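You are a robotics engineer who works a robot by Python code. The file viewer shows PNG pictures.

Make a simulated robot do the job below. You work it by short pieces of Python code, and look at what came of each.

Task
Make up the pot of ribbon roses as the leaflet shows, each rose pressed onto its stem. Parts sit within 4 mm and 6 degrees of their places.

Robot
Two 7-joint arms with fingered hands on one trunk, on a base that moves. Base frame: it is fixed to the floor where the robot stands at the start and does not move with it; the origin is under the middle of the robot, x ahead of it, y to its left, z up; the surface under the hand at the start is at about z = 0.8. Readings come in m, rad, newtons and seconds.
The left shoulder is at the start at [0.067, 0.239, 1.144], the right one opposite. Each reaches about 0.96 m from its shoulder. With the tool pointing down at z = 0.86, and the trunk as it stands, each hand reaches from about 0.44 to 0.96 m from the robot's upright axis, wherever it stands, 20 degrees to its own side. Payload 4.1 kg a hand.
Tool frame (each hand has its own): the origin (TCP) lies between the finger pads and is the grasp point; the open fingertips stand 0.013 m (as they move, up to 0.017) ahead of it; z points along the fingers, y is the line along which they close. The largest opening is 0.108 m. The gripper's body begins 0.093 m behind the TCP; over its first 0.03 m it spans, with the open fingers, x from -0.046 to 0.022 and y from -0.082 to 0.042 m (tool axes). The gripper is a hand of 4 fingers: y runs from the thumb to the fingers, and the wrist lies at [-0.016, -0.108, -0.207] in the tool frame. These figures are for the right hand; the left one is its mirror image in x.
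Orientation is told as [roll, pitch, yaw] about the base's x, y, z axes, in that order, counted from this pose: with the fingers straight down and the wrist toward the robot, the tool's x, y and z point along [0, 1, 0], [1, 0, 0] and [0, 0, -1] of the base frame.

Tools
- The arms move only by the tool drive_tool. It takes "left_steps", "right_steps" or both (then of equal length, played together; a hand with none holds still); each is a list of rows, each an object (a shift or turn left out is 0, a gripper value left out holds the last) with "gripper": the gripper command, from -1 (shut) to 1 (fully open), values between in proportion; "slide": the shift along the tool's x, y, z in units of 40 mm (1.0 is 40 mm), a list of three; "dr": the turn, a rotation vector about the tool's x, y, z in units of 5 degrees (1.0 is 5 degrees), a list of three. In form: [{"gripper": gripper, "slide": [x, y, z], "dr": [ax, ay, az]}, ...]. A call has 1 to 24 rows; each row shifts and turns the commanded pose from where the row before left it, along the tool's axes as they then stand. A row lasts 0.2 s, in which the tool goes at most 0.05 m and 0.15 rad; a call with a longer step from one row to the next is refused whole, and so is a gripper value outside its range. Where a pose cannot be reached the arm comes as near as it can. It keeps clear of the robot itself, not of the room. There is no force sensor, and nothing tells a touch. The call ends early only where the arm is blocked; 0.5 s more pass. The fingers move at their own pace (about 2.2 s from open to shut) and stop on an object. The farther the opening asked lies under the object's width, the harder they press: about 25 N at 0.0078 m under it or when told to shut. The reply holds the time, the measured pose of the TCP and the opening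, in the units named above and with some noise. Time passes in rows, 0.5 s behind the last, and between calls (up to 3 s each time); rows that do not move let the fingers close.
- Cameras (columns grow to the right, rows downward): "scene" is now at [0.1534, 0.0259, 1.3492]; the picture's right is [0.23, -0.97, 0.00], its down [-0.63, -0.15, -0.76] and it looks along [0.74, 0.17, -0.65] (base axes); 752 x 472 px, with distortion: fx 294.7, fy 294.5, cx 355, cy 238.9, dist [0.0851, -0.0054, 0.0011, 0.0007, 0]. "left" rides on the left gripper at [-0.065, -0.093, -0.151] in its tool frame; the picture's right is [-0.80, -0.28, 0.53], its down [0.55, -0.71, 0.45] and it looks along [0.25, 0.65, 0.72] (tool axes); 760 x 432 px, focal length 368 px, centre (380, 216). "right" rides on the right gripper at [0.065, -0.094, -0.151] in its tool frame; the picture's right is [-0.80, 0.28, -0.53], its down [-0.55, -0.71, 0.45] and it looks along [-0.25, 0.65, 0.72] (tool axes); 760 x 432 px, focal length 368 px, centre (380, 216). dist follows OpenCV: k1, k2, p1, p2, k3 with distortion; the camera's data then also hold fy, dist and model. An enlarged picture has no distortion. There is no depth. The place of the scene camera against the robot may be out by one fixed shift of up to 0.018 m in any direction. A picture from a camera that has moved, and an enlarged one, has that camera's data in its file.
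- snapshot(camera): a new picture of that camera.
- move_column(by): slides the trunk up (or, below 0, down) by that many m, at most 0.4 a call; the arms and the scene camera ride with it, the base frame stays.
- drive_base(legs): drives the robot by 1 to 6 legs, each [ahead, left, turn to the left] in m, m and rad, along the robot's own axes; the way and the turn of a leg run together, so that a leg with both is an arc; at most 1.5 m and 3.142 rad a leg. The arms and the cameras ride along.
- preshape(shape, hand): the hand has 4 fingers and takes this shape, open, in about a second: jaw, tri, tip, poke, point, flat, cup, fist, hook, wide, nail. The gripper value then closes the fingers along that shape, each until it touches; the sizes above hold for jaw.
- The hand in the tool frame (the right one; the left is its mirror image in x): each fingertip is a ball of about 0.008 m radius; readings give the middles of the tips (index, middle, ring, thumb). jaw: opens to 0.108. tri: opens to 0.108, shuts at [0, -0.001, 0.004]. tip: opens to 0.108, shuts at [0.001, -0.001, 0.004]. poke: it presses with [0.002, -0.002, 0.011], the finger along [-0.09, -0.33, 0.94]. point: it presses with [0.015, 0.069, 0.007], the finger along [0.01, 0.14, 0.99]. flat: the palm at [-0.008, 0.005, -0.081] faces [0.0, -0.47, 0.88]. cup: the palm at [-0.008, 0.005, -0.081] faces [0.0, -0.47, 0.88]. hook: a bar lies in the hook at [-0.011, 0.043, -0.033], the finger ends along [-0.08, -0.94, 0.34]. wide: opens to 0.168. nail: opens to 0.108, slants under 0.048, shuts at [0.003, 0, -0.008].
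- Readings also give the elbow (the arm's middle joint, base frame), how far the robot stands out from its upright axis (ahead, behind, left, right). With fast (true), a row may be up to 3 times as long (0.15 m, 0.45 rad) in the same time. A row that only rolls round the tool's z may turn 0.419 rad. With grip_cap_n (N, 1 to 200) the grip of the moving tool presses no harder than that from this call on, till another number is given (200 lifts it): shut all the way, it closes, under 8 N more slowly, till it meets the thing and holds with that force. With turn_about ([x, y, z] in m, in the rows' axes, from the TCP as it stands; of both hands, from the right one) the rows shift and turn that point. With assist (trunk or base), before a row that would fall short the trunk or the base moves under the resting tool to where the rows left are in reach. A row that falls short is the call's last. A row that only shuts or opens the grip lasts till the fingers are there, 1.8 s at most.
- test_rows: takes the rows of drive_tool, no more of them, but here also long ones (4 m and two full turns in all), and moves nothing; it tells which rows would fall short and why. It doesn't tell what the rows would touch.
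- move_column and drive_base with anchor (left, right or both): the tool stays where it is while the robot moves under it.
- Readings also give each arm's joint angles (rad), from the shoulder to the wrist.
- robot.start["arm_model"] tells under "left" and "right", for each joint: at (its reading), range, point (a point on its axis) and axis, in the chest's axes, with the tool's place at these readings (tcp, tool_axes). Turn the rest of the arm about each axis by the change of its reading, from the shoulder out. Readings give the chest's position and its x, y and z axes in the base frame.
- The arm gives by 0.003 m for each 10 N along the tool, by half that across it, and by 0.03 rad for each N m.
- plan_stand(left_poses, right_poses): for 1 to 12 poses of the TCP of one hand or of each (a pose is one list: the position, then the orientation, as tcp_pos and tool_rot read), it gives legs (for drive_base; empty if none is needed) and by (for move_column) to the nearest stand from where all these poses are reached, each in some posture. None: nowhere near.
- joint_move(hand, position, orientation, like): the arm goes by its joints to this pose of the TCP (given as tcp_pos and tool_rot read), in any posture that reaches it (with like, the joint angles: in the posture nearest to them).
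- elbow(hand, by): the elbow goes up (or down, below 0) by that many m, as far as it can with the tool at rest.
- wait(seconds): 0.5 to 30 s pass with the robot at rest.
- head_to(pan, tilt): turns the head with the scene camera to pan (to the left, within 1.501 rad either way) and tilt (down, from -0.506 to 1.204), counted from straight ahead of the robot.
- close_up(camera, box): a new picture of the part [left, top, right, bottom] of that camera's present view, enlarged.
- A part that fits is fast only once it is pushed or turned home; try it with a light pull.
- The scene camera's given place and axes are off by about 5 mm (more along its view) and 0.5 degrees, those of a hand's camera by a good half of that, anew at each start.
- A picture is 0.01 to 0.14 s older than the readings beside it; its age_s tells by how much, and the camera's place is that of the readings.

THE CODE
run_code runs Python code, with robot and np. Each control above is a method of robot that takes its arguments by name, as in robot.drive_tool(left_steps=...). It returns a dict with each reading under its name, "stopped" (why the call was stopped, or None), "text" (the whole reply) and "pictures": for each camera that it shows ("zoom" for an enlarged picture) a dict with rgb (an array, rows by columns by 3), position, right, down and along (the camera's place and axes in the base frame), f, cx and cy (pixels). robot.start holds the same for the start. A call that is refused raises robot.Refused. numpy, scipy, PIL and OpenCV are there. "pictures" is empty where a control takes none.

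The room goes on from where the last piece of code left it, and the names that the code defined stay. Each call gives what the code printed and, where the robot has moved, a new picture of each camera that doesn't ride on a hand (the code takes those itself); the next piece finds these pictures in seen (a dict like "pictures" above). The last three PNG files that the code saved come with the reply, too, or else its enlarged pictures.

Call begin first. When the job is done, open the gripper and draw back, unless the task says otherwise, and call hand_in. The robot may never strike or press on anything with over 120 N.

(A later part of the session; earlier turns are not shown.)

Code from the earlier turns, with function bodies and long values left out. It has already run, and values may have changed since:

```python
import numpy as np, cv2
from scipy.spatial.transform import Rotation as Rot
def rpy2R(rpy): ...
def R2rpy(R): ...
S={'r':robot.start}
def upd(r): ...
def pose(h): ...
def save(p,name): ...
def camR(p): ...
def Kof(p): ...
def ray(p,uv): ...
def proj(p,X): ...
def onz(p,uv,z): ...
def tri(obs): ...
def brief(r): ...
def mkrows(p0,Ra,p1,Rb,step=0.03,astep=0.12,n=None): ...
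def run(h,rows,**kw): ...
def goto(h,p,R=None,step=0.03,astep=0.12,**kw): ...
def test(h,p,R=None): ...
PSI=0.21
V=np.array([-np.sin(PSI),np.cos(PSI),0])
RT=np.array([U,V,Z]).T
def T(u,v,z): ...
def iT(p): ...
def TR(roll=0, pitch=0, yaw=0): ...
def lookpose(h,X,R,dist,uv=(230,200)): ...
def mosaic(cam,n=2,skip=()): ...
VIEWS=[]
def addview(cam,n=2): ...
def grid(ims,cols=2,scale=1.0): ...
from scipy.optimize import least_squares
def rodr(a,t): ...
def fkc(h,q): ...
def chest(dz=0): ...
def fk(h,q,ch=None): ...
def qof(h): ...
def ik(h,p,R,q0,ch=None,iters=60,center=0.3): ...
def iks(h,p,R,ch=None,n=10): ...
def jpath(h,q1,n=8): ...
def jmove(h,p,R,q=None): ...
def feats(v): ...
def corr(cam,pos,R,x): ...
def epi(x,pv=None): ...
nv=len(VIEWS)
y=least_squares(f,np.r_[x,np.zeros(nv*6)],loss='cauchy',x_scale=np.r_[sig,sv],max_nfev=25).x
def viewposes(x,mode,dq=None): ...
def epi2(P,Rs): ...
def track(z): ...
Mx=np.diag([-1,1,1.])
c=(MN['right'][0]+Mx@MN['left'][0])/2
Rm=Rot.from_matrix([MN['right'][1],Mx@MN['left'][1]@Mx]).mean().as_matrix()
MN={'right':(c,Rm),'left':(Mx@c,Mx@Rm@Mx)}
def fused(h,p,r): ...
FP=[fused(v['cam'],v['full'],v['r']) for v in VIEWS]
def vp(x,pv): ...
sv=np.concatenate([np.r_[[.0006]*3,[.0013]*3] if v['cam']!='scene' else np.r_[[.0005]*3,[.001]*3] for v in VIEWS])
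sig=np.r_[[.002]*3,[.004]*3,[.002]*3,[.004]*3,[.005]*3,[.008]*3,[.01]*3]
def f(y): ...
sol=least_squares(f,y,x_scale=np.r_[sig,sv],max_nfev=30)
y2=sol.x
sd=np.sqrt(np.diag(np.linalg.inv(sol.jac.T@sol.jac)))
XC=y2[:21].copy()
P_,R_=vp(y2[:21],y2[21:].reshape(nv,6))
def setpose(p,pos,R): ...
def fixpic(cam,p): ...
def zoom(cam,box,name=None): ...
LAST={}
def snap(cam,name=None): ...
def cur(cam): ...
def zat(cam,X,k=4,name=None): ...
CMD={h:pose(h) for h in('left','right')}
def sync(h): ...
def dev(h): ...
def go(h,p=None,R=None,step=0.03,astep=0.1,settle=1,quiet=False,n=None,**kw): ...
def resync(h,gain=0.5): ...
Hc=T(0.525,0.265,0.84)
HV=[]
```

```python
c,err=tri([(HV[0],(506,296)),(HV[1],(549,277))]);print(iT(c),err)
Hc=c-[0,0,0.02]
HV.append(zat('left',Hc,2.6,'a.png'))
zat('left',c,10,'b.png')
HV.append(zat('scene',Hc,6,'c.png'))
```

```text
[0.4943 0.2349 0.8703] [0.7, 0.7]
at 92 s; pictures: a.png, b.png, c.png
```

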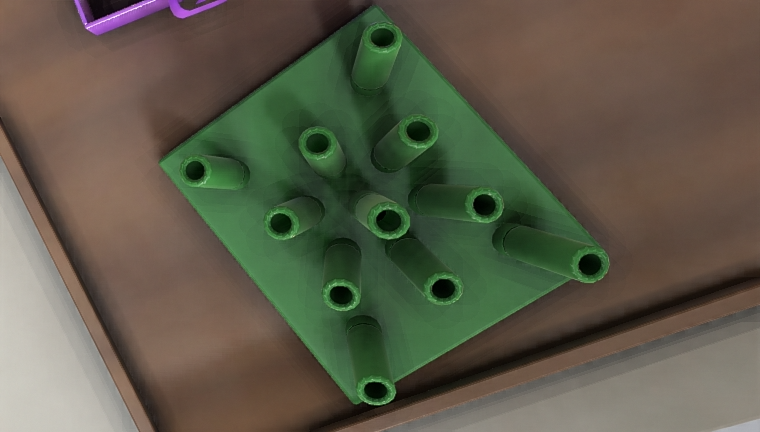

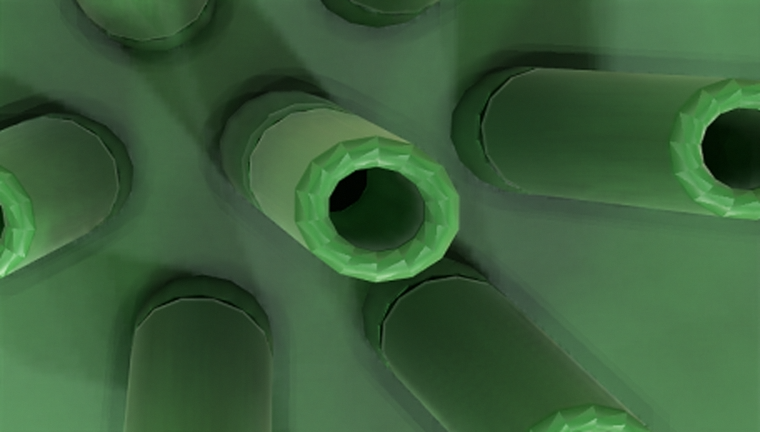

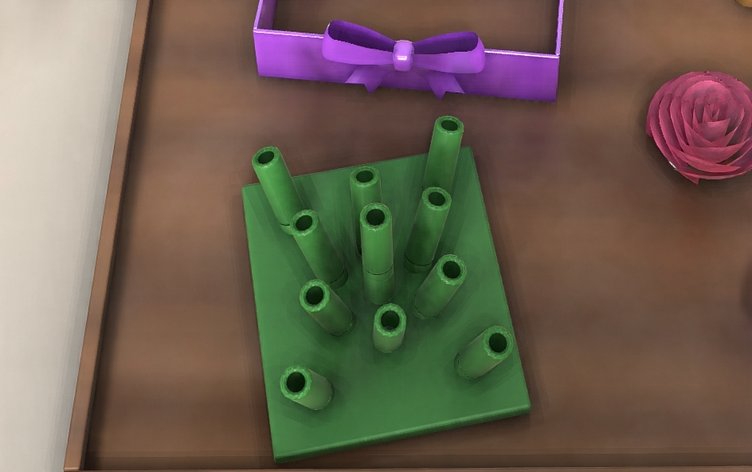

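```python
A,B,Cs=HV[0],HV[2],HV[3]
pts={'c':[(506,296),(388,219),(376,215)],
'far':[(455,198),(317,143),(365,176)],'farR':[(575,190),(418,131),(435,198)],'nearR':[(648,286),(484,204),(451,268)],
'near':[(590,381),(443,288),(389,319)],'nearL':[(470,376),(341,294),(315,295)],'farL':[(408,286),(280,222),(304,221)],
'cFL':[(318,219),(194,170),(266,157)],'cFR':[(540,76),(383,37),(449,125)],'cNR':[None,(590,264),(497,342)],'cNL':[None,(376,390),(295,381)],
'pFL':[(315,200),(160,161),(243,186)],'pFR':[(576,34),(375,6),(469,147)],'pNL':[None,(353,402),(274,455)]}
HP={}
for k,o in pts.items():
    X,e=tri([(p,uv) for p,uv in zip((A,B,Cs),o) if uv]);HP[k]=X;print(k,iT(X)*1000,e,(iT(X-HP['c'])*1000).round(1),round(np.linalg.norm((X-HP['c'])[:2])*1000,1))
print(iT(onz(Cs,(529,408),HP['pFL'][2])))
```

```text
c [494.1408 234.7822 867.7937] [1.1, 0.82, 0.69] [0. 0. 0.] 0.0
far [522.4855 241.0463 846.9269] [1.03, 0.52, 0.83] [ 28.3   6.3 -20.9] 29.0
farR [513.7368 213.4772 846.4305] [0.54, 0.5, 0.25] [ 19.6 -21.3 -21.4] 28.9
nearR [485.2555 207.3527 846.9467] [0.9, 0.6, 0.53] [ -8.9 -27.4 -20.8] 28.8
near [465.7581 229.0738 846.661 ] [0.85, 0.62, 0.44] [-28.4  -5.7 -21.1] 29.0
nearL [474.6845 256.495  846.5179] [1.07, 0.63, 0.72] [-19.5  21.7 -21.3] 29.2
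farL [503.3951 262.6263 847.0081] [0.82, 0.5, 0.62] [  9.3  27.8 -20.8] 29.3
cFL [530.4213 279.5051 846.5261] [0.87, 0.5, 0.74] [ 36.3  44.7 -21.3] 57.6
cFR [545.2722 209.0604 846.6067] [0.9, 0.57, 0.54] [ 51.1 -25.7 -21.2] 57.2
cNR [458.1004 190.0308 845.29  ] [0.05, 0.05] [-36.  -44.8 -22.5] 57.5
cNL [443.0687 260.4672 845.675 ] [0.09, 0.09] [-51.1  25.7 -22.1] 57.2
pFL [538.5174 291.0494 811.1768] [0.4, 0.35, 0.29] [ 44.4  56.3 -56.6] 71.7
pFR [556.7845 201.08   812.11  ] [0.5, 0.33, 0.35] [ 62.6 -33.7 -55.7] 71.1
pNL [432.242  269.1939 811.5609] [0.0, 0.0] [-61.9  34.4 -56.2] 70.8
[0.4503 0.1779 0.8112]
at 92 s; pictures: none, as the robot has not moved
```

```python
b1=zat('scene',T(0.64,0.25,0.82),6,'a.png')
b2=zat('left',T(0.64,0.25,0.82),2.2,'b.png')
b3=zat('scene',T(0.70,0.05,0.87),4,'c.png')
```

```text
at 92 s; pictures: a.png, b.png, c.png
```

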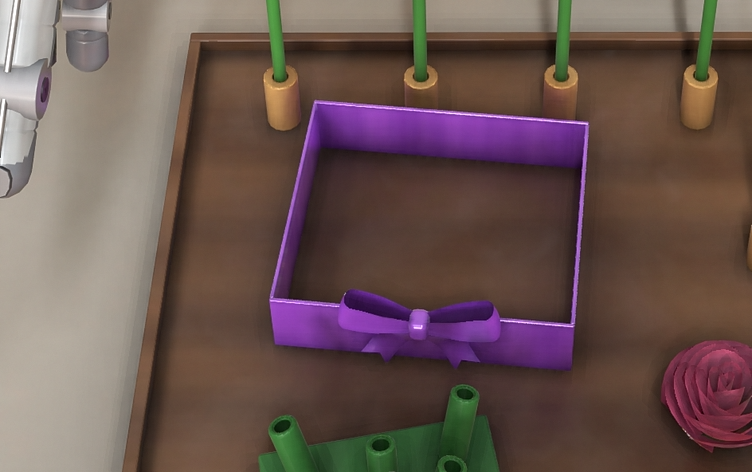

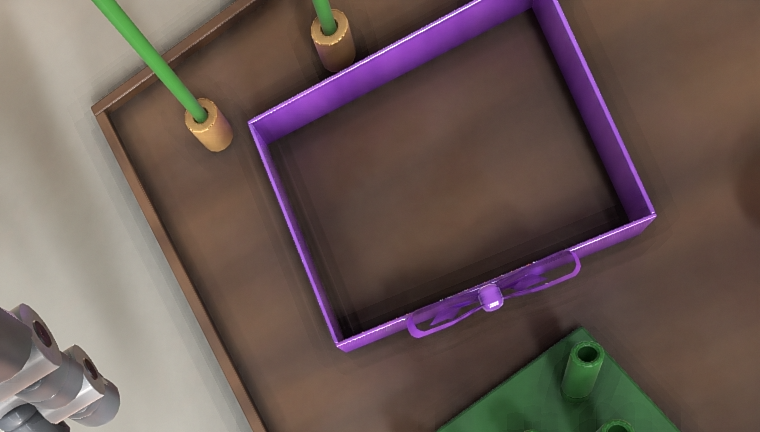

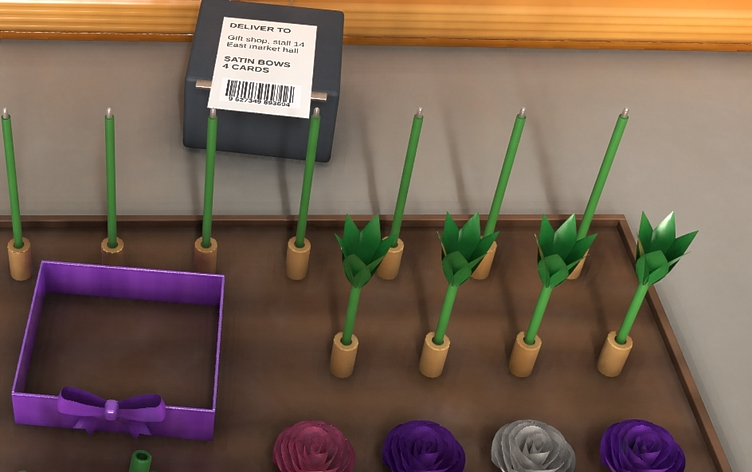

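```python
BP={}
for k,o in dict(FL=[(314,100),(248,122)],NL=[(270,298),(335,346)],NR=[(576,325),(656,215)]).items():
    X,e=tri(list(zip((b1,b2),o)));BP[k]=X;print(k,iT(X)*1000,e)
zt=np.mean([v[2] for v in BP.values()]);BP['FR']=onz(b1,(590,122),zt);print(iT(BP['FR'])*1000)
print([np.linalg.norm(BP[a]-BP[b]) for a,b in[('FL','NL'),('NL','NR'),('NR','FR'),('FR','FL')]])
print('bottom',iT(tri([(b1,(571,369)),(b2,(645,222))])[0]), iT(tri([(b1,(275,343)),(b2,(346,352))])[0]))
print('sock',iT(tri([(b1,(281,75)),(b2,(200,113))])[0]),iT(tri([(b1,(420,75)),(b2,(329,26))])[0]))
print('tray corner',iT(tri([(b1,(191,33)),(b2,(92,108))])[0]))
go('left',T(0.5,0.33,1.22),TR(0,15,10));go('left',T(0.52,0.62,1.28),TR(0,10,20))
print(qof('left'),qof('right'))
Pc=T(0.87,0.48,0.84)
for a,d,uv in [((0,0,0),0.42,(230,200)),((0,10,-30),0.42,(230,200)),((0,10,0),0.40,(250,200))]:
    R=TR(*a);p=lookpose('right',Pc,R,d,uv);print(iT(p),test('right',p,R).split('\n')[0])
```

```text
FL [703.923  280.9937 838.676 ] [0.08, 0.08]
NL [594.0171 290.9086 839.0569] [0.43, 0.43]
NR [582.8081 163.8778 838.0464] [0.48, 0.48]
[692.329  153.8166 838.5931]
[np.float64(0.11035286232602182), np.float64(0.12752837998063474), np.float64(0.10998339954654666), np.float64(0.12770457574020802)]
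bottom [0.5851 0.1623 0.8046] [0.5937 0.2908 0.8072]
sock [0.7223 0.2984 0.8353] [0.7219 0.2325 0.8368]
tray corner [0.7688 0.349  0.8145]
[ 1.806  1.728 -1.391  1.765 -1.499  1.513 -2.367] [ 1.913  1.953 -1.604  1.864 -1.4    1.168 -2.822]
[0.7439 0.376  1.0462] every row is in reach
[0.7415 0.4342 1.065 ] right hand would fall short: row 16 (row 16: joint 4 at its end (1 is at the shoulder); short by 0.043 m and 0.035 rad; no clear posture reaches the last pose from here; it does with the base 0.071 m ahead and 0.071 to the left; it does with the tool turned by [0.489, -0.157, -0.087] rad about the base axes; with assist the robot looks for a place from which the rows are in reach)
[0.7787 0.3935 1.0435] right hand would fall short: row 15 (row 15: joint 4 at its end (1 is at the shoulder); short by 0.025 m and 0.0 rad; no clear posture reaches the last pose from here; it does with the base 0.1 m ahead and 0.0 to the left; it does with the tool turned by [0.436, -0.279, -0.07] rad about the base axes; with assist the robot looks for a place from which the rows are in reach)
at 97 s; pictures: scene
```

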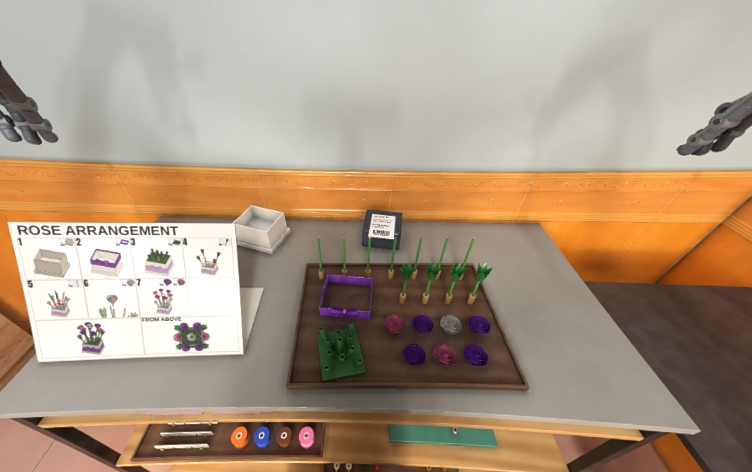

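```python
go('right',T(0.68,0.33,1.07),TR(0,0,0),settle=3);print(dev('right'));resync('right')
p1=zat('right',Pc,3,'a.png')
p2=zat('scene',Pc,6,'b.png')
p3=zat('left',Pc,4,'c.png')
```

```text
dev right [-0.5  1.5 -3.1] [-9.  0. -1.]
(array([-0.4611,  1.5267, -3.1   ]), array([-9.    ,  0.0045, -1.    ]))
at 103 s; pictures: scene, a.png, b.png, c.png
```

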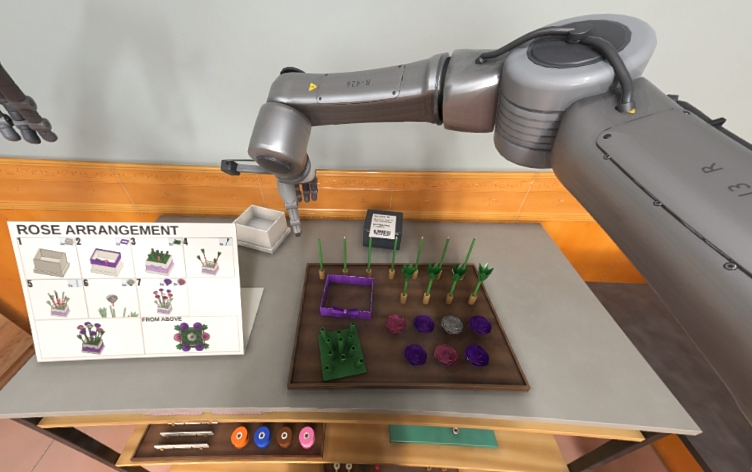

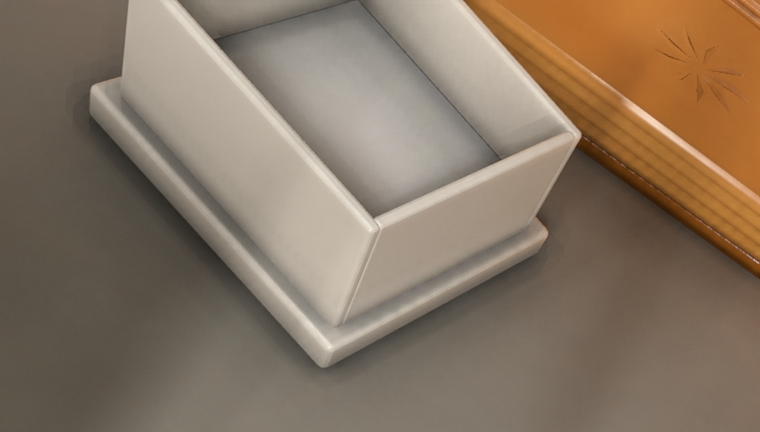

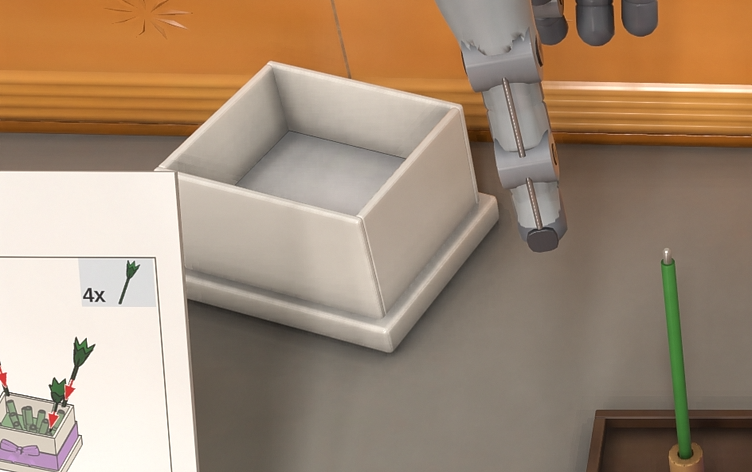

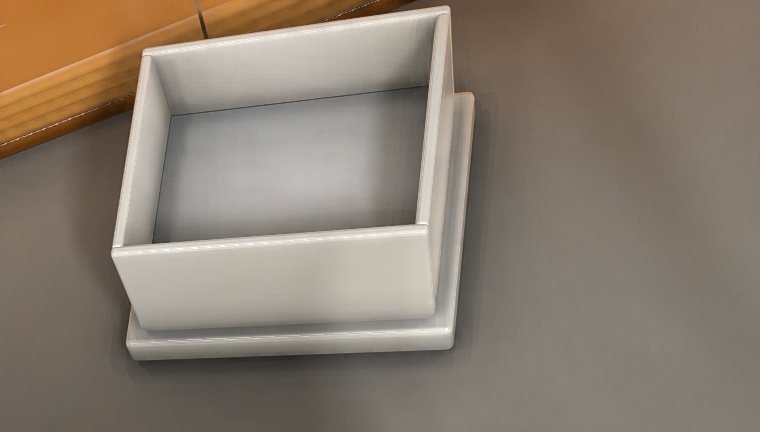

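```python
PP={}
for k,o in dict(NR=[(377,227),(360,217),(428,228)],FR=[(581,134),(462,105),(450,6)],FL=[None,(271,62),(143,49)],NL=[None,(158,169),(111,252)],
  footNRtop=[(329,348),(389,333),(452,331)],footNRbot=[(324,367),(391,352),(452,348)],footFRtop=[(548,229),(497,197),(473,93)],footNLtop=[(90,88),None,(126,342)],wallNRbot=[(340,324),(385,317),(435,317)],floorFL=[(359,1),(288,130),(171,115)]).items():
    X,e=tri([(p,uv) for p,uv in zip((p1,p2,p3),o) if uv]);PP[k]=X;print(k,(iT(X)*1000).round(1),e)
print([round(np.linalg.norm(PP[a]-PP[b])*1000,1) for a,b in[('FL','NL'),('NL','NR'),('NR','FR'),('FR','FL'),('footNRtop','footFRtop'),('footNRtop','footNLtop')]])
pc=np.mean([PP[k] for k in('NR','FR','FL','NL')],0);d=iT(PP['NL']-PP['NR']+PP['FL']-PP['FR']);print(iT(pc),np.degrees(np.arctan2(d[1],d[0]))-90)
print('wall',iT(onz(p2,(600,143),0.8)),iT(onz(p1,(680,215),0.8)))
```

```text
NR [830.4 468.9 885.3] [0.67, 1.16, 1.82]
FR [927.5 436.1 883.9] [0.53, 0.8, 1.32]
FL [968.5 551.1 881.5] [0.95, 0.95]
NL [871.2 584.  881.5] [1.45, 1.45]
footNRtop [822.1 465.4 813.8] [1.0, 1.07, 1.26]
footNRbot [821.2 465.6 800.8] [1.0, 0.5, 1.47]
footFRtop [933.2 427.9 815.4] [1.51, 1.06, 1.89]
footNLtop [866.5 593.9 811.9] [0.18, 0.18]
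wallNRbot [831.4 469.  815.9] [1.74, 1.16, 2.84]
floorFL [961.7 547.7 839.1] [1.31, 0.9, 1.08]
[np.float64(102.7), np.float64(122.2), np.float64(102.5), np.float64(122.1), np.float64(117.3), np.float64(135.9)]
[0.8994 0.51   0.8831] -19.567831798416265
wall [1.0052 0.3791 0.8   ] [1.0081 0.3814 0.8   ]
at 103 s; pictures: none, as the robot has not moved
```

```python
go('right',T(0.6,0.15,1.15),TR(0,0,-70),astep=0.12)
def grip(h,g,rows=1,**kw):
    r=upd(robot.drive_tool(**{h+'_steps':[{'gripper':float(g)}]+[{}]*(rows-1)},**kw));return r
def tips(h): return np.array(S['r'][h+'_fingertips'])*1000
ims=[]
for sh in('wide','tri','tip'):
    upd(robot.preshape(shape=sh,hand='right'))
    for g in(1,0.5,0.2,0,-0.4,-0.7,-0.87,-1):
        r=grip('right',g)
        print(sh,g,r['right_opening'],tips('right').round(1).tolist())
        if (sh=='wide' and g in(0.5,0.2)) or (sh!='wide' and g in(0,-0.87)): ims.append(zat('scene',pose('right')[0]+[0,0,0.03],4)['rgb'])
save(grid(ims,2,0.8),'a.png')
```

```text
wide 1 0.1679 [[9.5, 91.3, -19.9], [-10.5, 91.3, -18.7], [-28.2, 93.2, -23.1], [-10.0, -89.8, -16.1]]
wide 0.5 0.1248 [[8.6, 68.7, -0.8], [-9.3, 69.7, -1.1], [-27.5, 71.6, -5.6], [-7.6, -69.2, -2.3]]
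wide 0.2 0.1006 [[8.0, 58.1, 4.6], [-10.4, 58.5, 4.9], [-26.5, 57.3, -0.8], [-6.4, -57.6, 3.2]]
wide 0 0.0822 [[7.6, 49.3, 3.9], [-10.4, 50.3, 3.9], [-27.3, 50.2, 1.0], [-6.2, -48.5, 0.9]]
wide -0.4 0.0508 [[9.1, 32.5, 3.6], [-10.5, 33.3, 4.7], [-26.7, 32.2, 0.9], [-3.2, -33.4, 3.6]]
wide -0.7 0.0226 [[8.4, 19.8, 4.7], [-10.8, 19.9, 4.4], [-26.8, 21.2, 0.4], [-1.0, -19.4, 2.3]]
wide -0.87 0.013 [[8.0, 13.4, 4.8], [-9.7, 12.9, 4.0], [-26.8, 14.2, 1.4], [0.0, -13.1, 3.3]]
wide -1 0.0 [[7.4, 4.0, 4.2], [-10.0, 2.7, 4.6], [-28.8, 4.9, 0.0], [2.6, -4.8, 2.6]]
tri 1 0.1049 [[10.0, 61.8, 4.1], [-8.9, 61.0, 4.0], [-26.9, -7.1, -60.3], [-6.6, -61.6, 1.8]]
tri 0.5 0.0812 [[9.4, 50.9, 5.0], [-9.6, 47.5, 3.4], [-26.7, -7.8, -59.8], [-5.1, -47.6, 2.8]]
tri 0.2 0.0653 [[8.3, 40.1, 4.1], [-9.9, 40.1, 4.6], [-26.7, -7.8, -59.8], [-3.9, -40.1, 3.2]]
tri 0 0.0535 [[10.0, 34.7, 5.4], [-10.0, 34.1, 4.1], [-26.7, -7.8, -59.8], [-3.4, -35.5, 3.6]]
tri -0.4 0.0324 [[8.8, 23.3, 3.8], [-10.0, 23.1, 3.9], [-27.4, -8.2, -59.0], [-1.6, -23.5, 2.6]]
tri -0.7 0.0172 [[9.2, 14.3, 3.8], [-9.1, 13.8, 4.1], [-27.0, -7.8, -60.1], [-0.1, -14.1, 1.5]]
tri -0.87 0.0061 [[9.9, 10.9, 5.3], [-8.3, 10.7, 3.9], [-27.0, -7.8, -60.1], [0.0, -10.9, 3.5]]
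tri -1 0.0 [[10.8, 4.3, 4.7], [-9.3, 1.4, 2.3], [-27.2, -7.0, -62.2], [2.2, -3.1, 2.9]]
tip 1 0.1038 [[0.6, 58.5, 3.6], [-9.7, -4.1, -49.7], [-27.3, -8.3, -60.1], [-7.0, -61.1, 2.0]]
tip 0.5 0.0754 [[0.1, 44.5, 5.2], [-8.6, -4.2, -51.1], [-27.3, -8.3, -60.1], [-5.5, -44.6, 2.3]]
tip 0.2 0.0633 [[0.0, 39.7, 4.5], [-10.4, -4.3, -51.5], [-27.3, -8.3, -60.1], [-3.9, -38.2, 3.0]]
tip 0 0.0535 [[0.5, 33.7, 3.8], [-10.4, -4.3, -51.5], [-27.3, -8.3, -60.1], [-2.5, -35.3, 3.1]]
tip -0.4 0.0303 [[0.4, 23.9, 5.0], [-7.9, -4.0, -50.8], [-27.3, -8.3, -60.1], [-1.7, -24.1, 2.4]]
tip -0.7 0.0154 [[1.4, 12.6, 4.8], [-8.9, -4.0, -52.1], [-27.3, -8.3, -60.1], [0.5, -14.4, 2.7]]
tip -0.87 0.0064 [[1.4, 9.4, 4.2], [-10.1, -4.1, -51.8], [-27.3, -8.3, -60.1], [1.2, -11.2, 2.7]]
tip -1 0.0001 [[2.4, 4.5, 4.3], [-10.1, -3.8, -53.0], [-27.8, -8.5, -62.2], [1.4, -6.1, 3.5]]
at 137 s; pictures: scene, a.png
```

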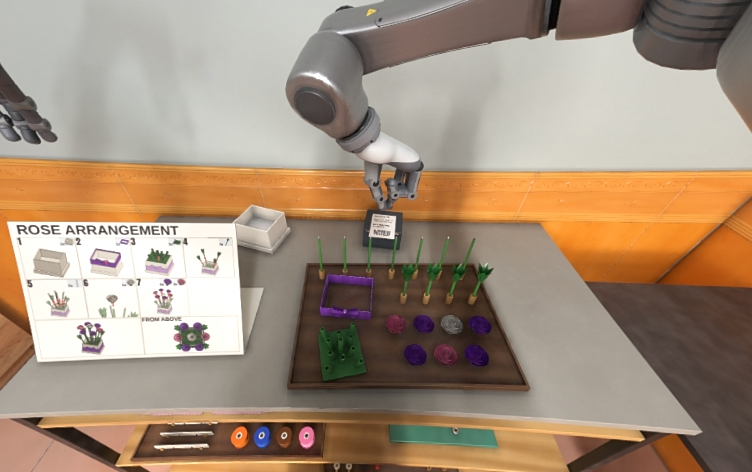

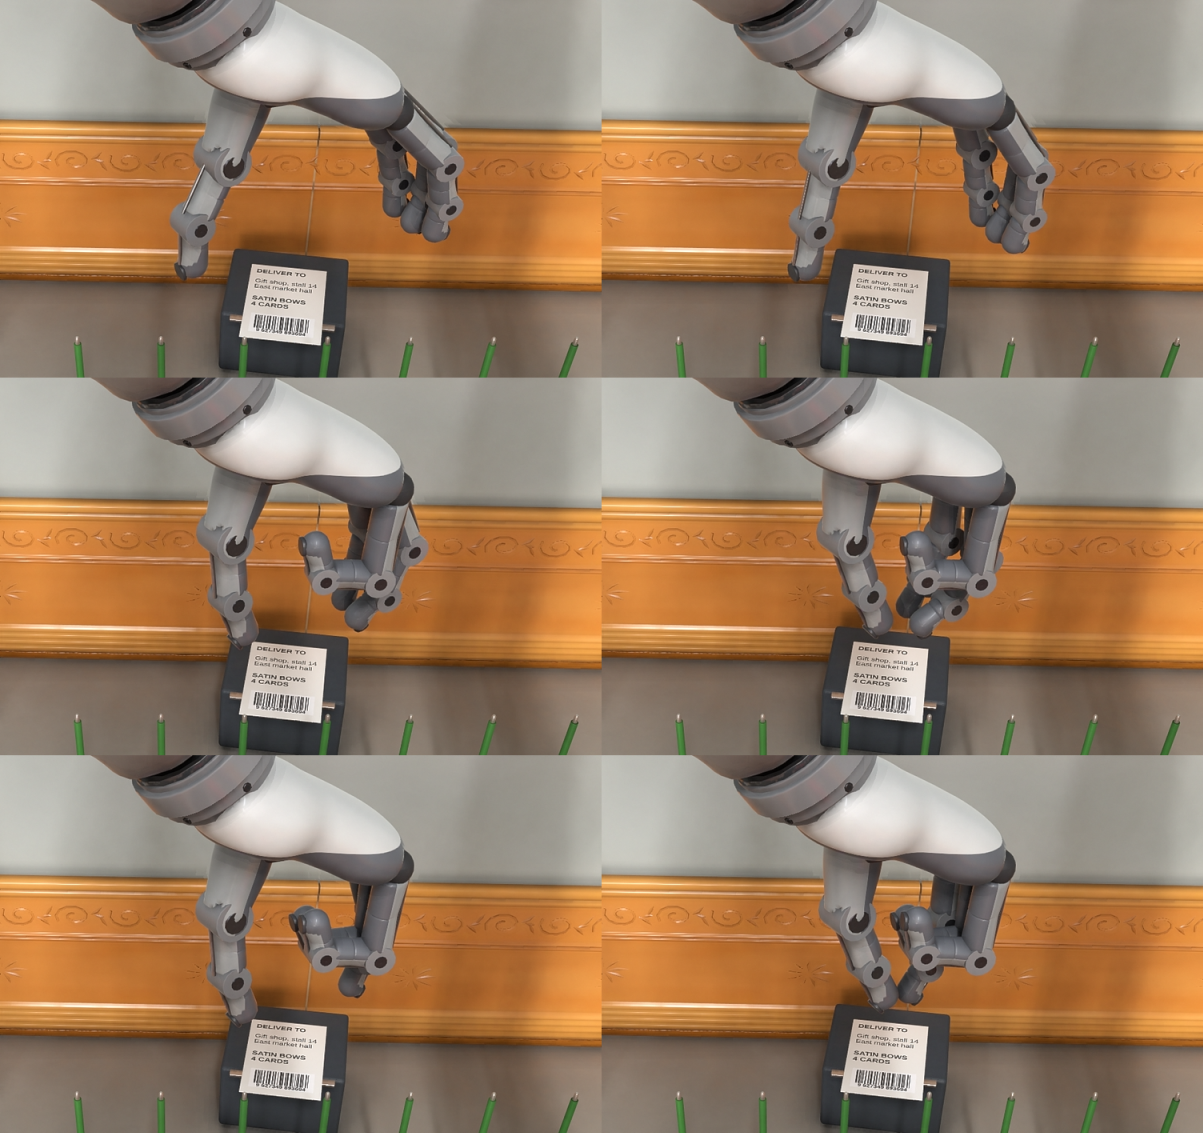

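```python
def draw(p,lines=(),pts=(),img=None,col=(255,0,0)):
    im=np.ascontiguousarray(p['rgb'].copy() if img is None else img)
    for L in lines:
        uv=proj(p,np.array(L))-0.5
        cv2.polylines(im,[np.round(uv*16).astype(np.int32).reshape(-1,1,2)],False,col,1,cv2.LINE_AA,4)
    for X in pts:
        uv=np.round((proj(p,X)-0.5)*16).astype(int);cv2.circle(im,(int(uv[0]),int(uv[1])),32,col,-1,cv2.LINE_AA,4)
    return im
def toolgrid(p,h,x=0,ys=np.arange(-.1,.101,.02),zs=np.arange(-.1,.021,.02)):
    t,R=pose(h);L=[[t+R@[x,y,zs[0]],t+R@[x,y,zs[-1]]] for y in ys]+[[t+R@[x,ys[0],z],t+R@[x,ys[-1],z]] for z in zs]
    return draw(p,L,[t+R@[x,0,0]],col=(0,120,255))
upd(robot.preshape(shape='wide',hand='right'));grip('right',0.53)
R=TR(0,0,-90);R=Rot.from_rotvec(V*np.radians(10)).as_matrix()@R
print(test('right',T(0.62,0.2,1.27),R).split('\n')[0])
go('right',T(0.62,0.2,1.27),R)
upd(robot.move_column(by=-0.12,anchor='right'));upd(robot.head_to(pan=0,tilt=0.3));print(brief(S['r']));sync('left')
z=zat('scene',pose('right')[0]+[0,0,0.04],3);a=toolgrid(z,'right',-0.007)
grip('right',0.25)
z=zat('scene',pose('right')[0]+[0,0,0.04],3);b=toolgrid(z,'right',-0.007)
save(a,'a.png');save(b,'b.png');t,R=pose('right');print(R.T@(z['position']-t))
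```

```text
every row is in reach
l: [0.3795 0.7164 1.2322] [0.002 0.177 0.562] op 0.1076 | r: [0.5639 0.3236 1.2688] [-0.175 -0.007 -1.355] op 0.1271 | t 144.3 stopped None
[-0.4766 -0.0088 -0.1039]
at 146 s; pictures: scene, a.png, b.png
```

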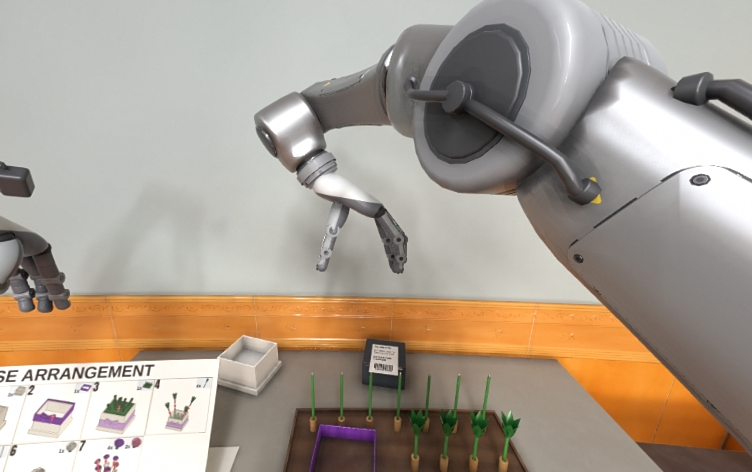

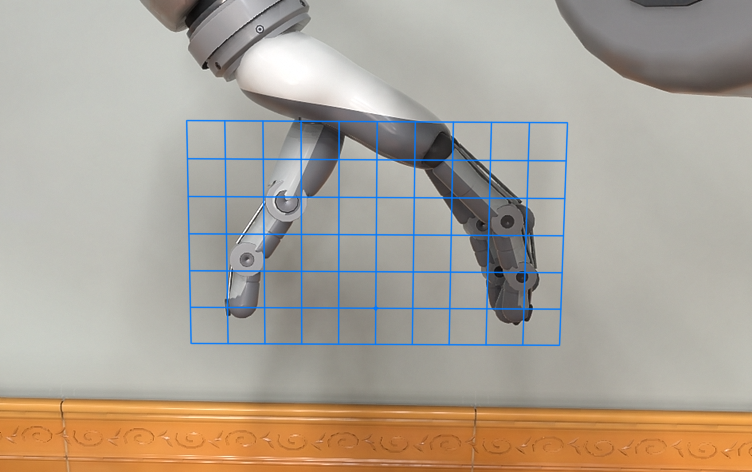

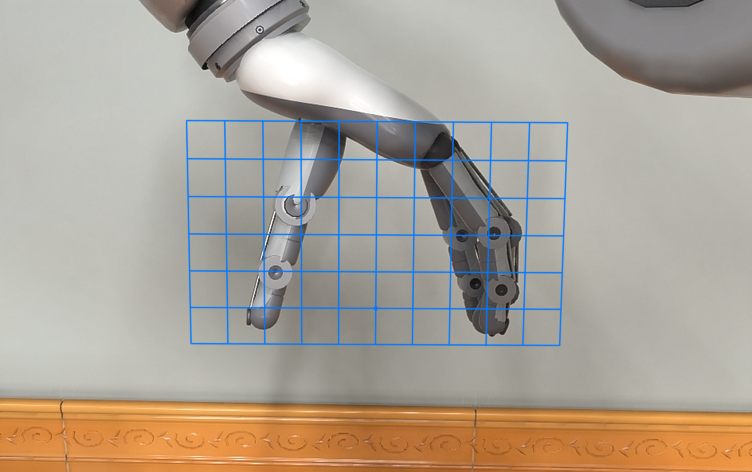

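```python
go('right',T(0.62,0.15,1.15),TR(0,0,-20))
upd(robot.head_to(pan=-0.5,tilt=0.75));s=snap('scene','a.png')
print(S['r']['chest position'],iT(np.r_[S['r']['robot x, y, heading'][:2],0]))
c,C=chest()
for du,dv in[(0.03,0.15),(0.03,0.2),(0.03,0.25),(0,0.25)]:
  for z in(0.872,1.05):
    q,e,m=ik('right',T(0.902,0.517,z),TR(0,0,-19.6),qof('right'),(c+T(du,dv,0),C));print(du,dv,z,q.round(2),round(e,4),round(m,2),iT(fk('right',q,(c+T(du,dv,0),C))[2][[3,5]]).round(2).tolist())
```

```text
[-0.0389, 0.1997, 1.2133] [0.0047 0.2013 0.    ]
0.03 0.15 0.872 [ 1.79 -0.11 -2.57  0.43 -0.37  0.78 -2.03] 0.2054 0.0 [[0.46, 0.29, 1.24], [0.7, 0.51, 1.15]]
0.03 0.15 1.05 [ 1.85 -0.16 -2.57  0.03 -0.24  1.18 -2.25] 0.1794 0.0 [[0.45, 0.32, 1.25], [0.7, 0.53, 1.3]]
0.03 0.2 0.872 [ 1.74 -0.04 -2.57  0.43 -0.55  0.73 -2.03] 0.1192 0.0 [[0.48, 0.32, 1.23], [0.73, 0.51, 1.12]]
0.03 0.2 1.05 [ 1.97  0.01 -2.57  0.43 -0.4   0.94 -2.2 ] 0.1295 0.0 [[0.46, 0.32, 1.32], [0.73, 0.52, 1.28]]
0.03 0.25 0.872 [ 1.38 -0.27 -2.16  0.03 -1.09  1.02 -2.56] 0.1265 0.0 [[0.42, 0.41, 1.09], [0.67, 0.61, 0.99]]
0.03 0.25 1.05 [ 1.92  0.08 -2.57  0.43 -0.56  0.91 -2.21] 0.0445 0.0 [[0.48, 0.34, 1.31], [0.76, 0.52, 1.26]]
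0 0.25 0.872 [ 1.56 -0.08 -2.57  0.03 -0.43  0.92 -2.26] 0.1581 0.0 [[0.44, 0.36, 1.16], [0.73, 0.53, 1.13]]
0 0.25 1.05 [ 1.93  0.09 -2.57  0.43 -0.38  0.9  -2.28] 0.1347 0.0 [[0.45, 0.35, 1.31], [0.73, 0.53, 1.28]]
at 150 s; pictures: scene, a.png
```

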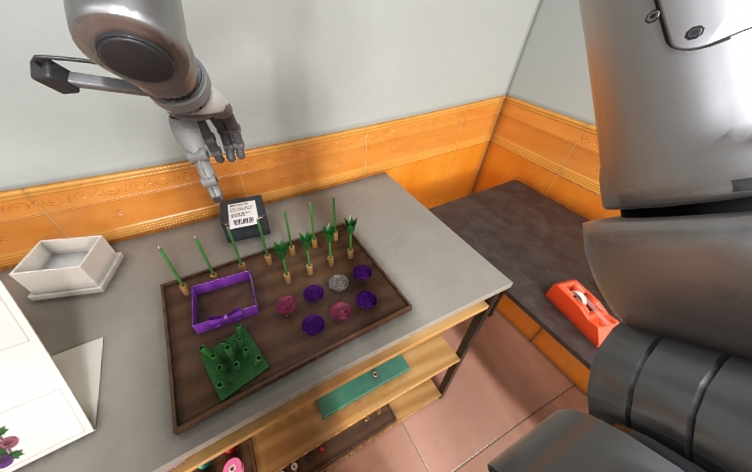

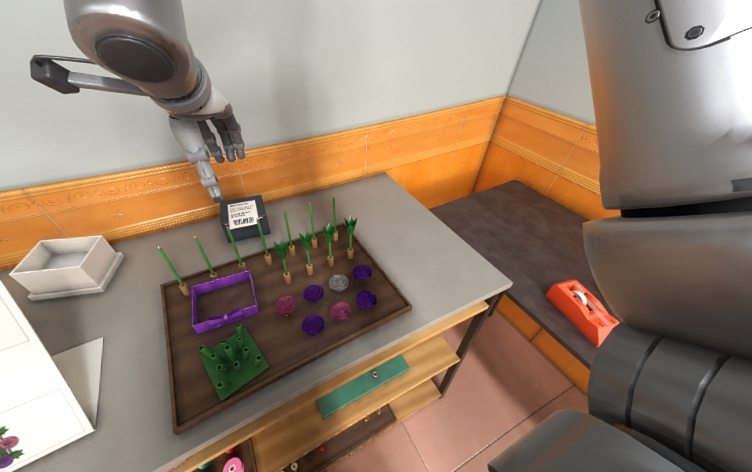

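```python
for n,uv in dict(FR=(513,284),BR=(386,173),front=(300,408),trayFR=(412,307)).items(): print(n,iT(onz(s,uv,0.8)))
def chest_at(u,v,hd=0,z=1.15):
    return T(u,v,z),RT@Rot.from_euler('z',hd,degrees=True).as_matrix()
for h,stands in dict(right=[(0.03,0.45,20),(0.03,0.55,0),(0.03,0.4,35),(0.03,0.55,20),(0.03,0.65,0)],left=[(0.03,0.2,0),(0.03,0.3,0),(0.03,0.2,-20),(0.03,0.3,-20)]).items():
  for st in stands:
    ch=chest_at(*st,1.2)
    for m,q in iks(h,T(0.902,0.517,0.872),TR(0,0,-19.6),ch,n=5)[:2]: print(h,st,round(m,2),q.round(2),iT(fk(h,q,ch)[2][[3,5]]).round(2).tolist())
print(robot.plan_stand(right_poses=[list(map(float,np.r_[T(0.902,0.517,z),R2rpy(TR(0,0,-19.6))])) for z in(0.872,1.03)])['text'])
print(robot.plan_stand(left_poses=[list(map(float,np.r_[T(0.902,0.517,z),R2rpy(TR(0,0,-19.6))])) for z in(0.872,1.03)])['text'])
```

```text
FR [ 0.3743 -0.4307  0.8   ]
BR [ 0.9861 -0.4406  0.8   ]
front [0.3559 0.1489 0.8   ]
trayFR [ 0.4338 -0.1619  0.8   ]
right (0.03, 0.45, 20) 0.61 [ 1.48  0.53 -1.72  0.65 -1.85  1.02 -1.83] [[0.57, 0.32, 1.2], [0.79, 0.54, 1.08]]
right (0.03, 0.45, 20) 0.17 [ 1.37 -0.23  1.49  0.64 -1.59 -0.92  0.7 ] [[0.47, 0.5, 1.1], [0.79, 0.54, 1.08]]
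right (0.03, 0.55, 0) 0.24 [ 1.52 -0.09  1.95  0.27  1.15  0.82 -2.55] [[0.48, 0.42, 1.16], [0.79, 0.54, 1.08]]
right (0.03, 0.4, 35) 0.82 [ 1.44  0.87 -1.75  0.93 -1.91  1.08 -1.62] [[0.62, 0.3, 1.22], [0.79, 0.54, 1.08]]
right (0.03, 0.4, 35) 0.66 [ 1.25  0.88 -1.31  0.96 -2.2   1.24 -1.71] [[0.62, 0.27, 1.18], [0.79, 0.54, 1.08]]
right (0.03, 0.55, 20) 0.83 [ 1.45  0.78 -1.74  0.9  -1.9   0.97 -1.79] [[0.58, 0.33, 1.22], [0.79, 0.54, 1.08]]
right (0.03, 0.55, 20) 0.19 [ 1.42 -0.21  1.72  0.89 -1.53 -0.82  0.34] [[0.47, 0.6, 1.12], [0.79, 0.54, 1.08]]
right (0.03, 0.65, 0) 0.34 [ 1.47  0.33 -1.67  0.38 -1.72  0.86 -2.27] [[0.5, 0.42, 1.17], [0.79, 0.54, 1.08]]
right (0.03, 0.65, 0) 0.21 [ 1.42 -0.19  1.56  0.37 -1.62 -0.82  0.57] [[0.47, 0.55, 1.12], [0.79, 0.54, 1.08]]
left (0.03, 0.2, 0) 0.19 [1.21 0.23 1.42 0.54 2.68 1.09 2.12] [[0.48, 0.48, 1.09], [0.81, 0.57, 1.08]]
left (0.03, 0.2, 0) 0.12 [ 1.37  0.29  1.41  0.15 -0.69 -0.91 -0.68] [[0.49, 0.48, 1.16], [0.81, 0.57, 1.08]]
left (0.03, 0.3, 0) 0.36 [ 1.44  0.04  1.68  0.4  -0.97 -0.91 -0.68] [[0.49, 0.48, 1.15], [0.81, 0.57, 1.08]]
left (0.03, 0.2, -20) 0.75 [ 1.33  0.38  1.81  0.88 -0.78 -1.2  -1.15] [[0.57, 0.35, 1.14], [0.81, 0.57, 1.08]]
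left (0.03, 0.3, -20) 0.59 [ 1.4   0.19  1.84  1.   -0.84 -1.13 -1.09] [[0.55, 0.37, 1.15], [0.81, 0.57, 1.08]]
legs: [[0.075, 0.3, 0.0], [0.0, 0.0, 0.524]]
by: 0.0
legs: [[0.075, 0.075, 0.0], [0.0, 0.0, -0.524]]
by: 0.0
at 150 s; pictures: scene
```

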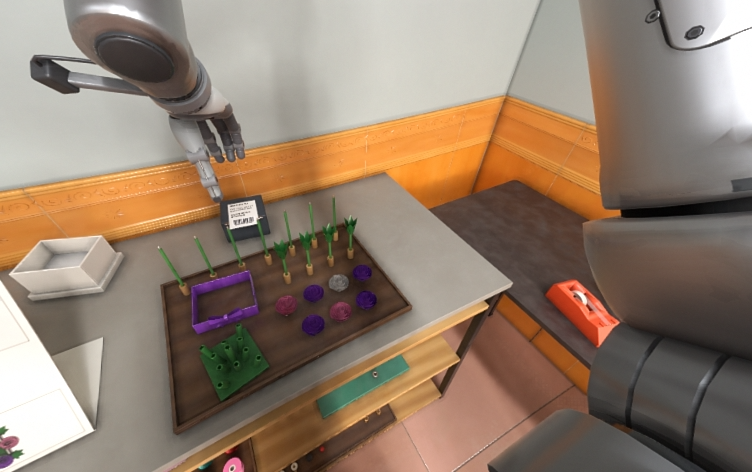

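```python
def aimR(h,R,cam,X,uv):
    c,Rc=MN[h];d=R@Rc@np.array([(uv[0]-380)/368.4,(uv[1]-216)/368.4,1]);d/=np.linalg.norm(d)
    w=np.array(X)-cam;w/=np.linalg.norm(w);ax=np.cross(d,w)
    Rn=Rot.from_rotvec(ax/np.linalg.norm(ax)*np.arccos(d@w)).as_matrix()@R
    return cam-Rn@c,Rn
for cam in[T(0.36,0.7,1.4),T(0.4,0.75,1.4),T(0.33,0.8,1.35)]:
    p,R=aimR('left',CMD['left'][1],cam,T(0.15,0.35,0.2),(560,200));print(iT(p),test('left',p,R).split('\n')[0])
```

```text
[0.3134 0.7408 1.2212] every row is in reach
[0.3488 0.7845 1.2211] left hand would fall short: row 5 (row 5: joint 6, 7 at its end (1 is at the shoulder); short by 0.013 m and 0.035 rad; another posture of the arm reaches the last pose; with assist the robot looks for a place from which the rows are in reach)
[0.288  0.8246 1.1671] left hand would fall short: row 6, 7 (row 6: joint 6, 7 at its end (1 is at the shoulder); short by 0.018 m and 0.035 rad; another posture of the arm reaches the last pose; with assist the robot looks for a place from which the rows are in reach)
at 150 s; pictures: scene
```

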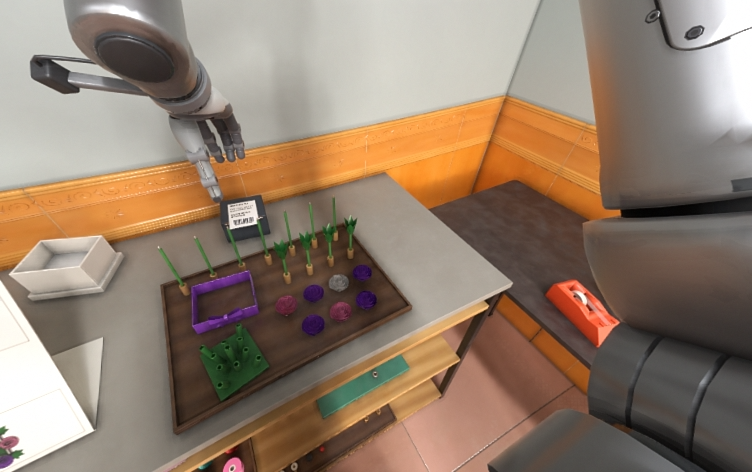

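```python
p,R=aimR('left',CMD['left'][1],T(0.35,0.7,1.41),T(0.15,0.35,0.2),(560,200))
go('left',p,R);bl=snap('left')
L=[[T(0.0047+r*np.cos(a),0.2013+r*np.sin(a),z) for a in np.linspace(0,2*np.pi,40)] for r,z in[(0.29,0.2)]]
save(draw(bl,L),'a.png')
```

```text
at 153 s; pictures: scene, a.png
```

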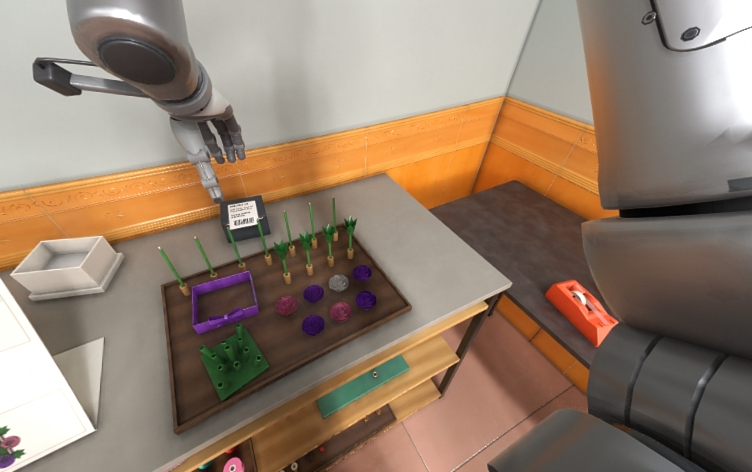

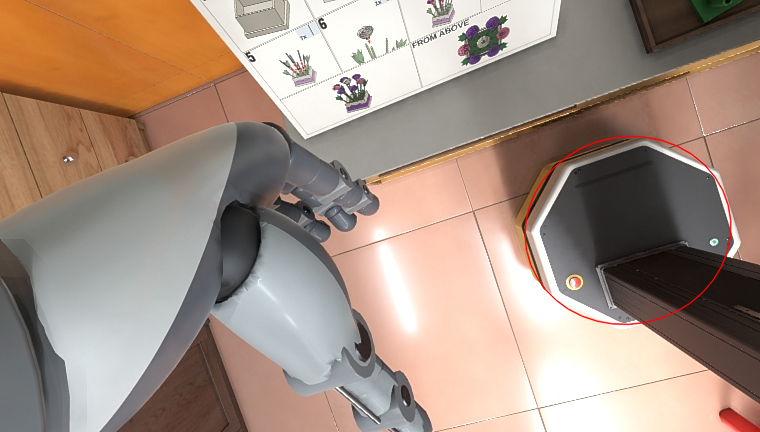

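```python
go('left',T(0.5,0.5,1.28),TR(0,10,10))
ch=chest_at(0.0,0.48,28,1.21)
for z in(0.872,1.05):
    for m,q in iks('right',T(0.902,0.517,z),TR(0,0,-19.6),ch,n=5)[:1]: print(round(m,2),q.round(2),iT(fk('right',q,ch)[2][[3,5]]).round(2).tolist())
go('right',T(0.62,0.1,1.2),TR(0,0,-30))
def base(): 
    x=S['r']['robot x, y, heading'];return np.r_[iT([x[0],x[1],0])[:2],np.degrees(x[2]-PSI)]
def drive_to(u,v,hd,turn_first=False,**kw):
    b=base();d=np.array([u,v])-b[:2];a=np.radians(hd if turn_first else b[2])
    mv=[float(d[0]*np.cos(a)+d[1]*np.sin(a)),float(-d[0]*np.sin(a)+d[1]*np.cos(a)),0];tn=[0,0,float(np.radians(hd-b[2]))]
    legs=[l for l in([tn,mv] if turn_first else [mv,tn]) if np.abs(l).max()>0.004]
    r=upd(robot.drive_base(legs=legs,**kw));upd(robot.wait(seconds=1));sync('left');sync('right');print('base',base(),r['stopped'])
drive_to(-0.005,0.48,28)
upd(robot.head_to(pan=-0.5,tilt=0.6));print(brief(S['r']),iT(pose('right')[0]))
```

```text
dev left [-2.9 -1.  -0.9] [-5.  1.  3.]
0.73 [ 1.41  0.79 -1.73  0.76 -1.86  0.98 -1.82] [[0.57, 0.33, 1.21], [0.79, 0.54, 1.08]]
0.83 [ 1.66  0.92 -1.73  0.87 -1.75  1.18 -1.94] [[0.56, 0.31, 1.31], [0.79, 0.54, 1.26]]
base [-0.0064  0.481  27.903 ] None
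l: [0.0798 1.0149 1.2802] [-0.006  0.175  0.876] op 0.1076 | r: [0.4287 0.7866 1.1972] [-0.002 -0.001  0.18 ] op 0.1035 | t 163.7 stopped None [0.5833 0.68   1.1972]
at 164 s; pictures: scene
```

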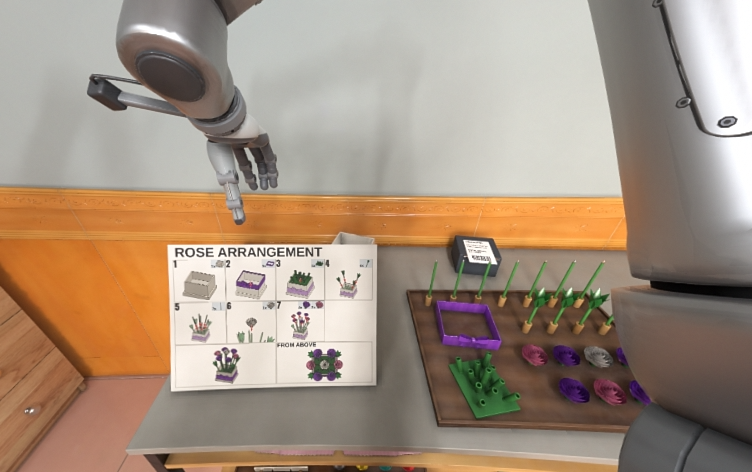

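```python
LF=np.array([T(0.494+0.143*s,v,0.8+0.275*s) for s in np.linspace(0,1,15) for v in np.linspace(0.453,0.9,30)])
def segd(P,a,b):
    t=np.clip((P-a)@(b-a)/((b-a)@(b-a)),0,1);return np.linalg.norm(P-(a+t[:,None]*(b-a)),axis=1).min()
def clear(h,q=None,P=None,ch=None):
    P=LF if P is None else P
    t,R,pts=fk(h,qof(h) if q is None else q,ch);cam=t+R@MN[h][0]
    return np.array([segd(P,pts[2],pts[3])-0.07,segd(P,pts[3],pts[4])-0.07,segd(P,pts[4],pts[5])-0.05,segd(P,pts[5],t+R@[0,-0.03,-0.1])-0.05,segd(P,cam,t+R@[0,-0.07,-0.17])-0.025]).round(3)
Rp=TR(0,0,-19.6)
grip('right',0.62)
go('right',T(0.75,0.5,1.19),Rp);print(clear('right'),qof('right'))
go('right',T(0.87,0.51,1.10),Rp);print(clear('right'),qof('right'))
go('right',T(0.895,0.515,1.0),Rp,settle=3);print(clear('right'),qof('right'),dev('right'));resync('right')
q,e,m=ik('right',T(0.902,0.517,0.872),Rp,qof('right'),center=0);print(clear('right',q),e,m)
pr=snap('right')
def rect(c,yaw,lx,ly,z):
    R=RT@Rot.from_euler('z',yaw,degrees=True).as_matrix()
    return [T(c[0],c[1],z)+R@[sx*lx/2,sy*ly/2,0] for sx,sy in[(1,1),(1,-1),(-1,-1),(-1,1),(1,1)]]
save(draw(pr,[rect((0.8994,0.51),-19.6,0.104,0.1235,0.884),rect((0.8994,0.51),-19.6,0.118,0.136,0.814)]),'a.png')
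```

```text
[0.388 0.361 0.274 0.183 0.247] [ 2.222  1.141 -2.161  1.468 -1.534  1.274 -1.686]
[0.295 0.261 0.215 0.189 0.218] [ 1.906  0.972 -2.105  1.023 -1.503  1.098 -1.892]
dev right [0.7 2.9 1.3] [-1.  1.  3.]
[0.227 0.187 0.149 0.15  0.181] [ 1.733  0.869 -2.119  0.89  -1.506  0.963 -1.866] (array([0.7299, 2.853 , 1.3   ]), array([-0.6086,  1.2766,  3.085 ]))
[0.131 0.081 0.065 0.108 0.177] 0.0 0.4469872949712079
at 171 s; pictures: scene, a.png
```

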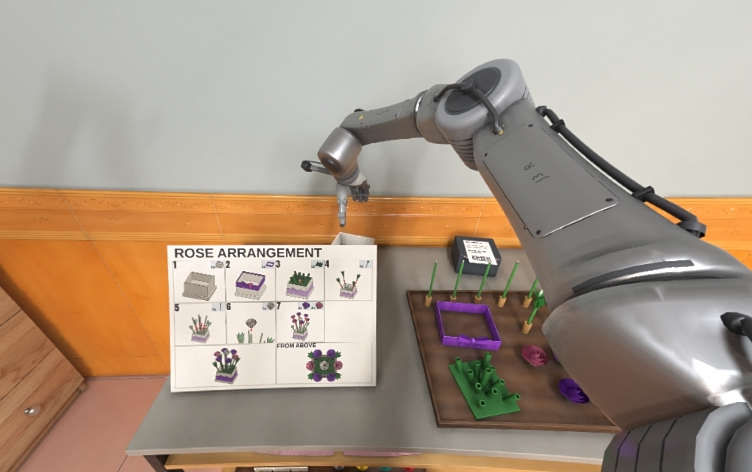

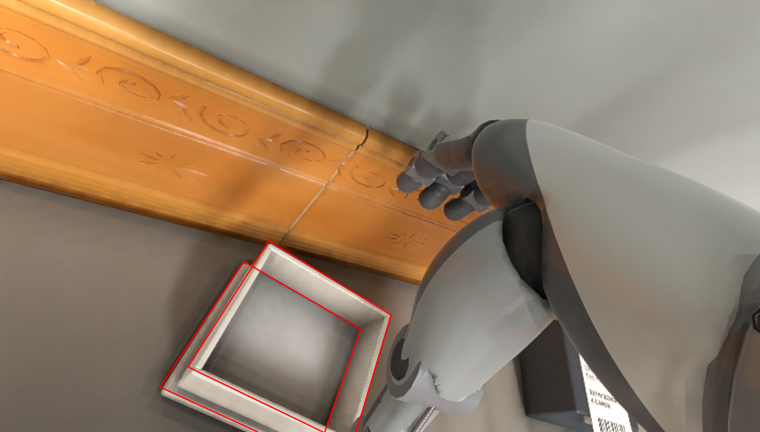

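```python
X,e=tri([(pr,(161,163)),(p2,(144,11))]);print(iT(X),e)
X,e=tri([(pr,(408,241)),(p1,(700,68))]);print(iT(X),e)
X,e=tri([(pr,(353,150)),(p2,(325,-50))]);print(iT(X),e)
print(iT(onz(pr,(60,193),0.8)),iT(onz(pr,(400,278),0.8)))
print(tips('right'),S['r']['right_opening'])
```

```text
[1.013  0.6378 0.8836] [2.99, 2.99]
[1.0069 0.4134 0.8857] [0.2, 0.2]
[1.0243 0.5176 0.9381] [15.59, 15.59]
[1.0084 0.7074 0.8   ] [1.0073 0.3649 0.8   ]
[[  7.6  76.1  -5.4]
 [-10.8  76.   -5.1]
 [-26.9  76.   -9. ]
 [ -9.  -74.8  -5.8]] 0.1361
at 171 s; pictures: none, as the robot has not moved
```

```python
pg=T(0.8994,0.510,0.873)+Rp@[0.008,0,0]
go('right',pg+[0,0,0.05],step=0.02);print(clear('right'),dev('right'))
go('right',pg,step=0.01,settle=2);print(clear('right'),dev('right'))
a=snap('right')
r=grip('right',-0.2,rows=3,grip_cap_n=18);print(brief(r),tips('right'),dev('right'))
b=snap('right');save(grid([a['rgb'],b['rgb']],1),'a.png')
```

```text
[0.172 0.126 0.099 0.116 0.171] (array([1.6631, 1.4707, 1.1   ]), array([-0.3043,  0.6383,  1.5425]))
[0.138 0.087 0.068 0.106 0.175] (array([ 1.0073,  0.7925, -0.7   ]), array([-0.3036,  0.6386, -0.4575]))
l: [0.0795 1.0144 1.2788] [-0.005  0.175  0.876] op 0.1076 | r: [0.7752 0.695  0.8726] [-0.001  0.001 -0.131] op 0.0655 | t 176.3 stopped None [[  6.8  40.4   3.9]
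 [-10.3  41.1   3.6]
 [-26.2  42.    0.1]
 [ -4.2 -42.7   1.8]] (array([ 0.9656,  0.5969, -0.4   ]), array([-0.3036,  0.6386, -0.4575]))
at 176 s; pictures: scene, a.png
```

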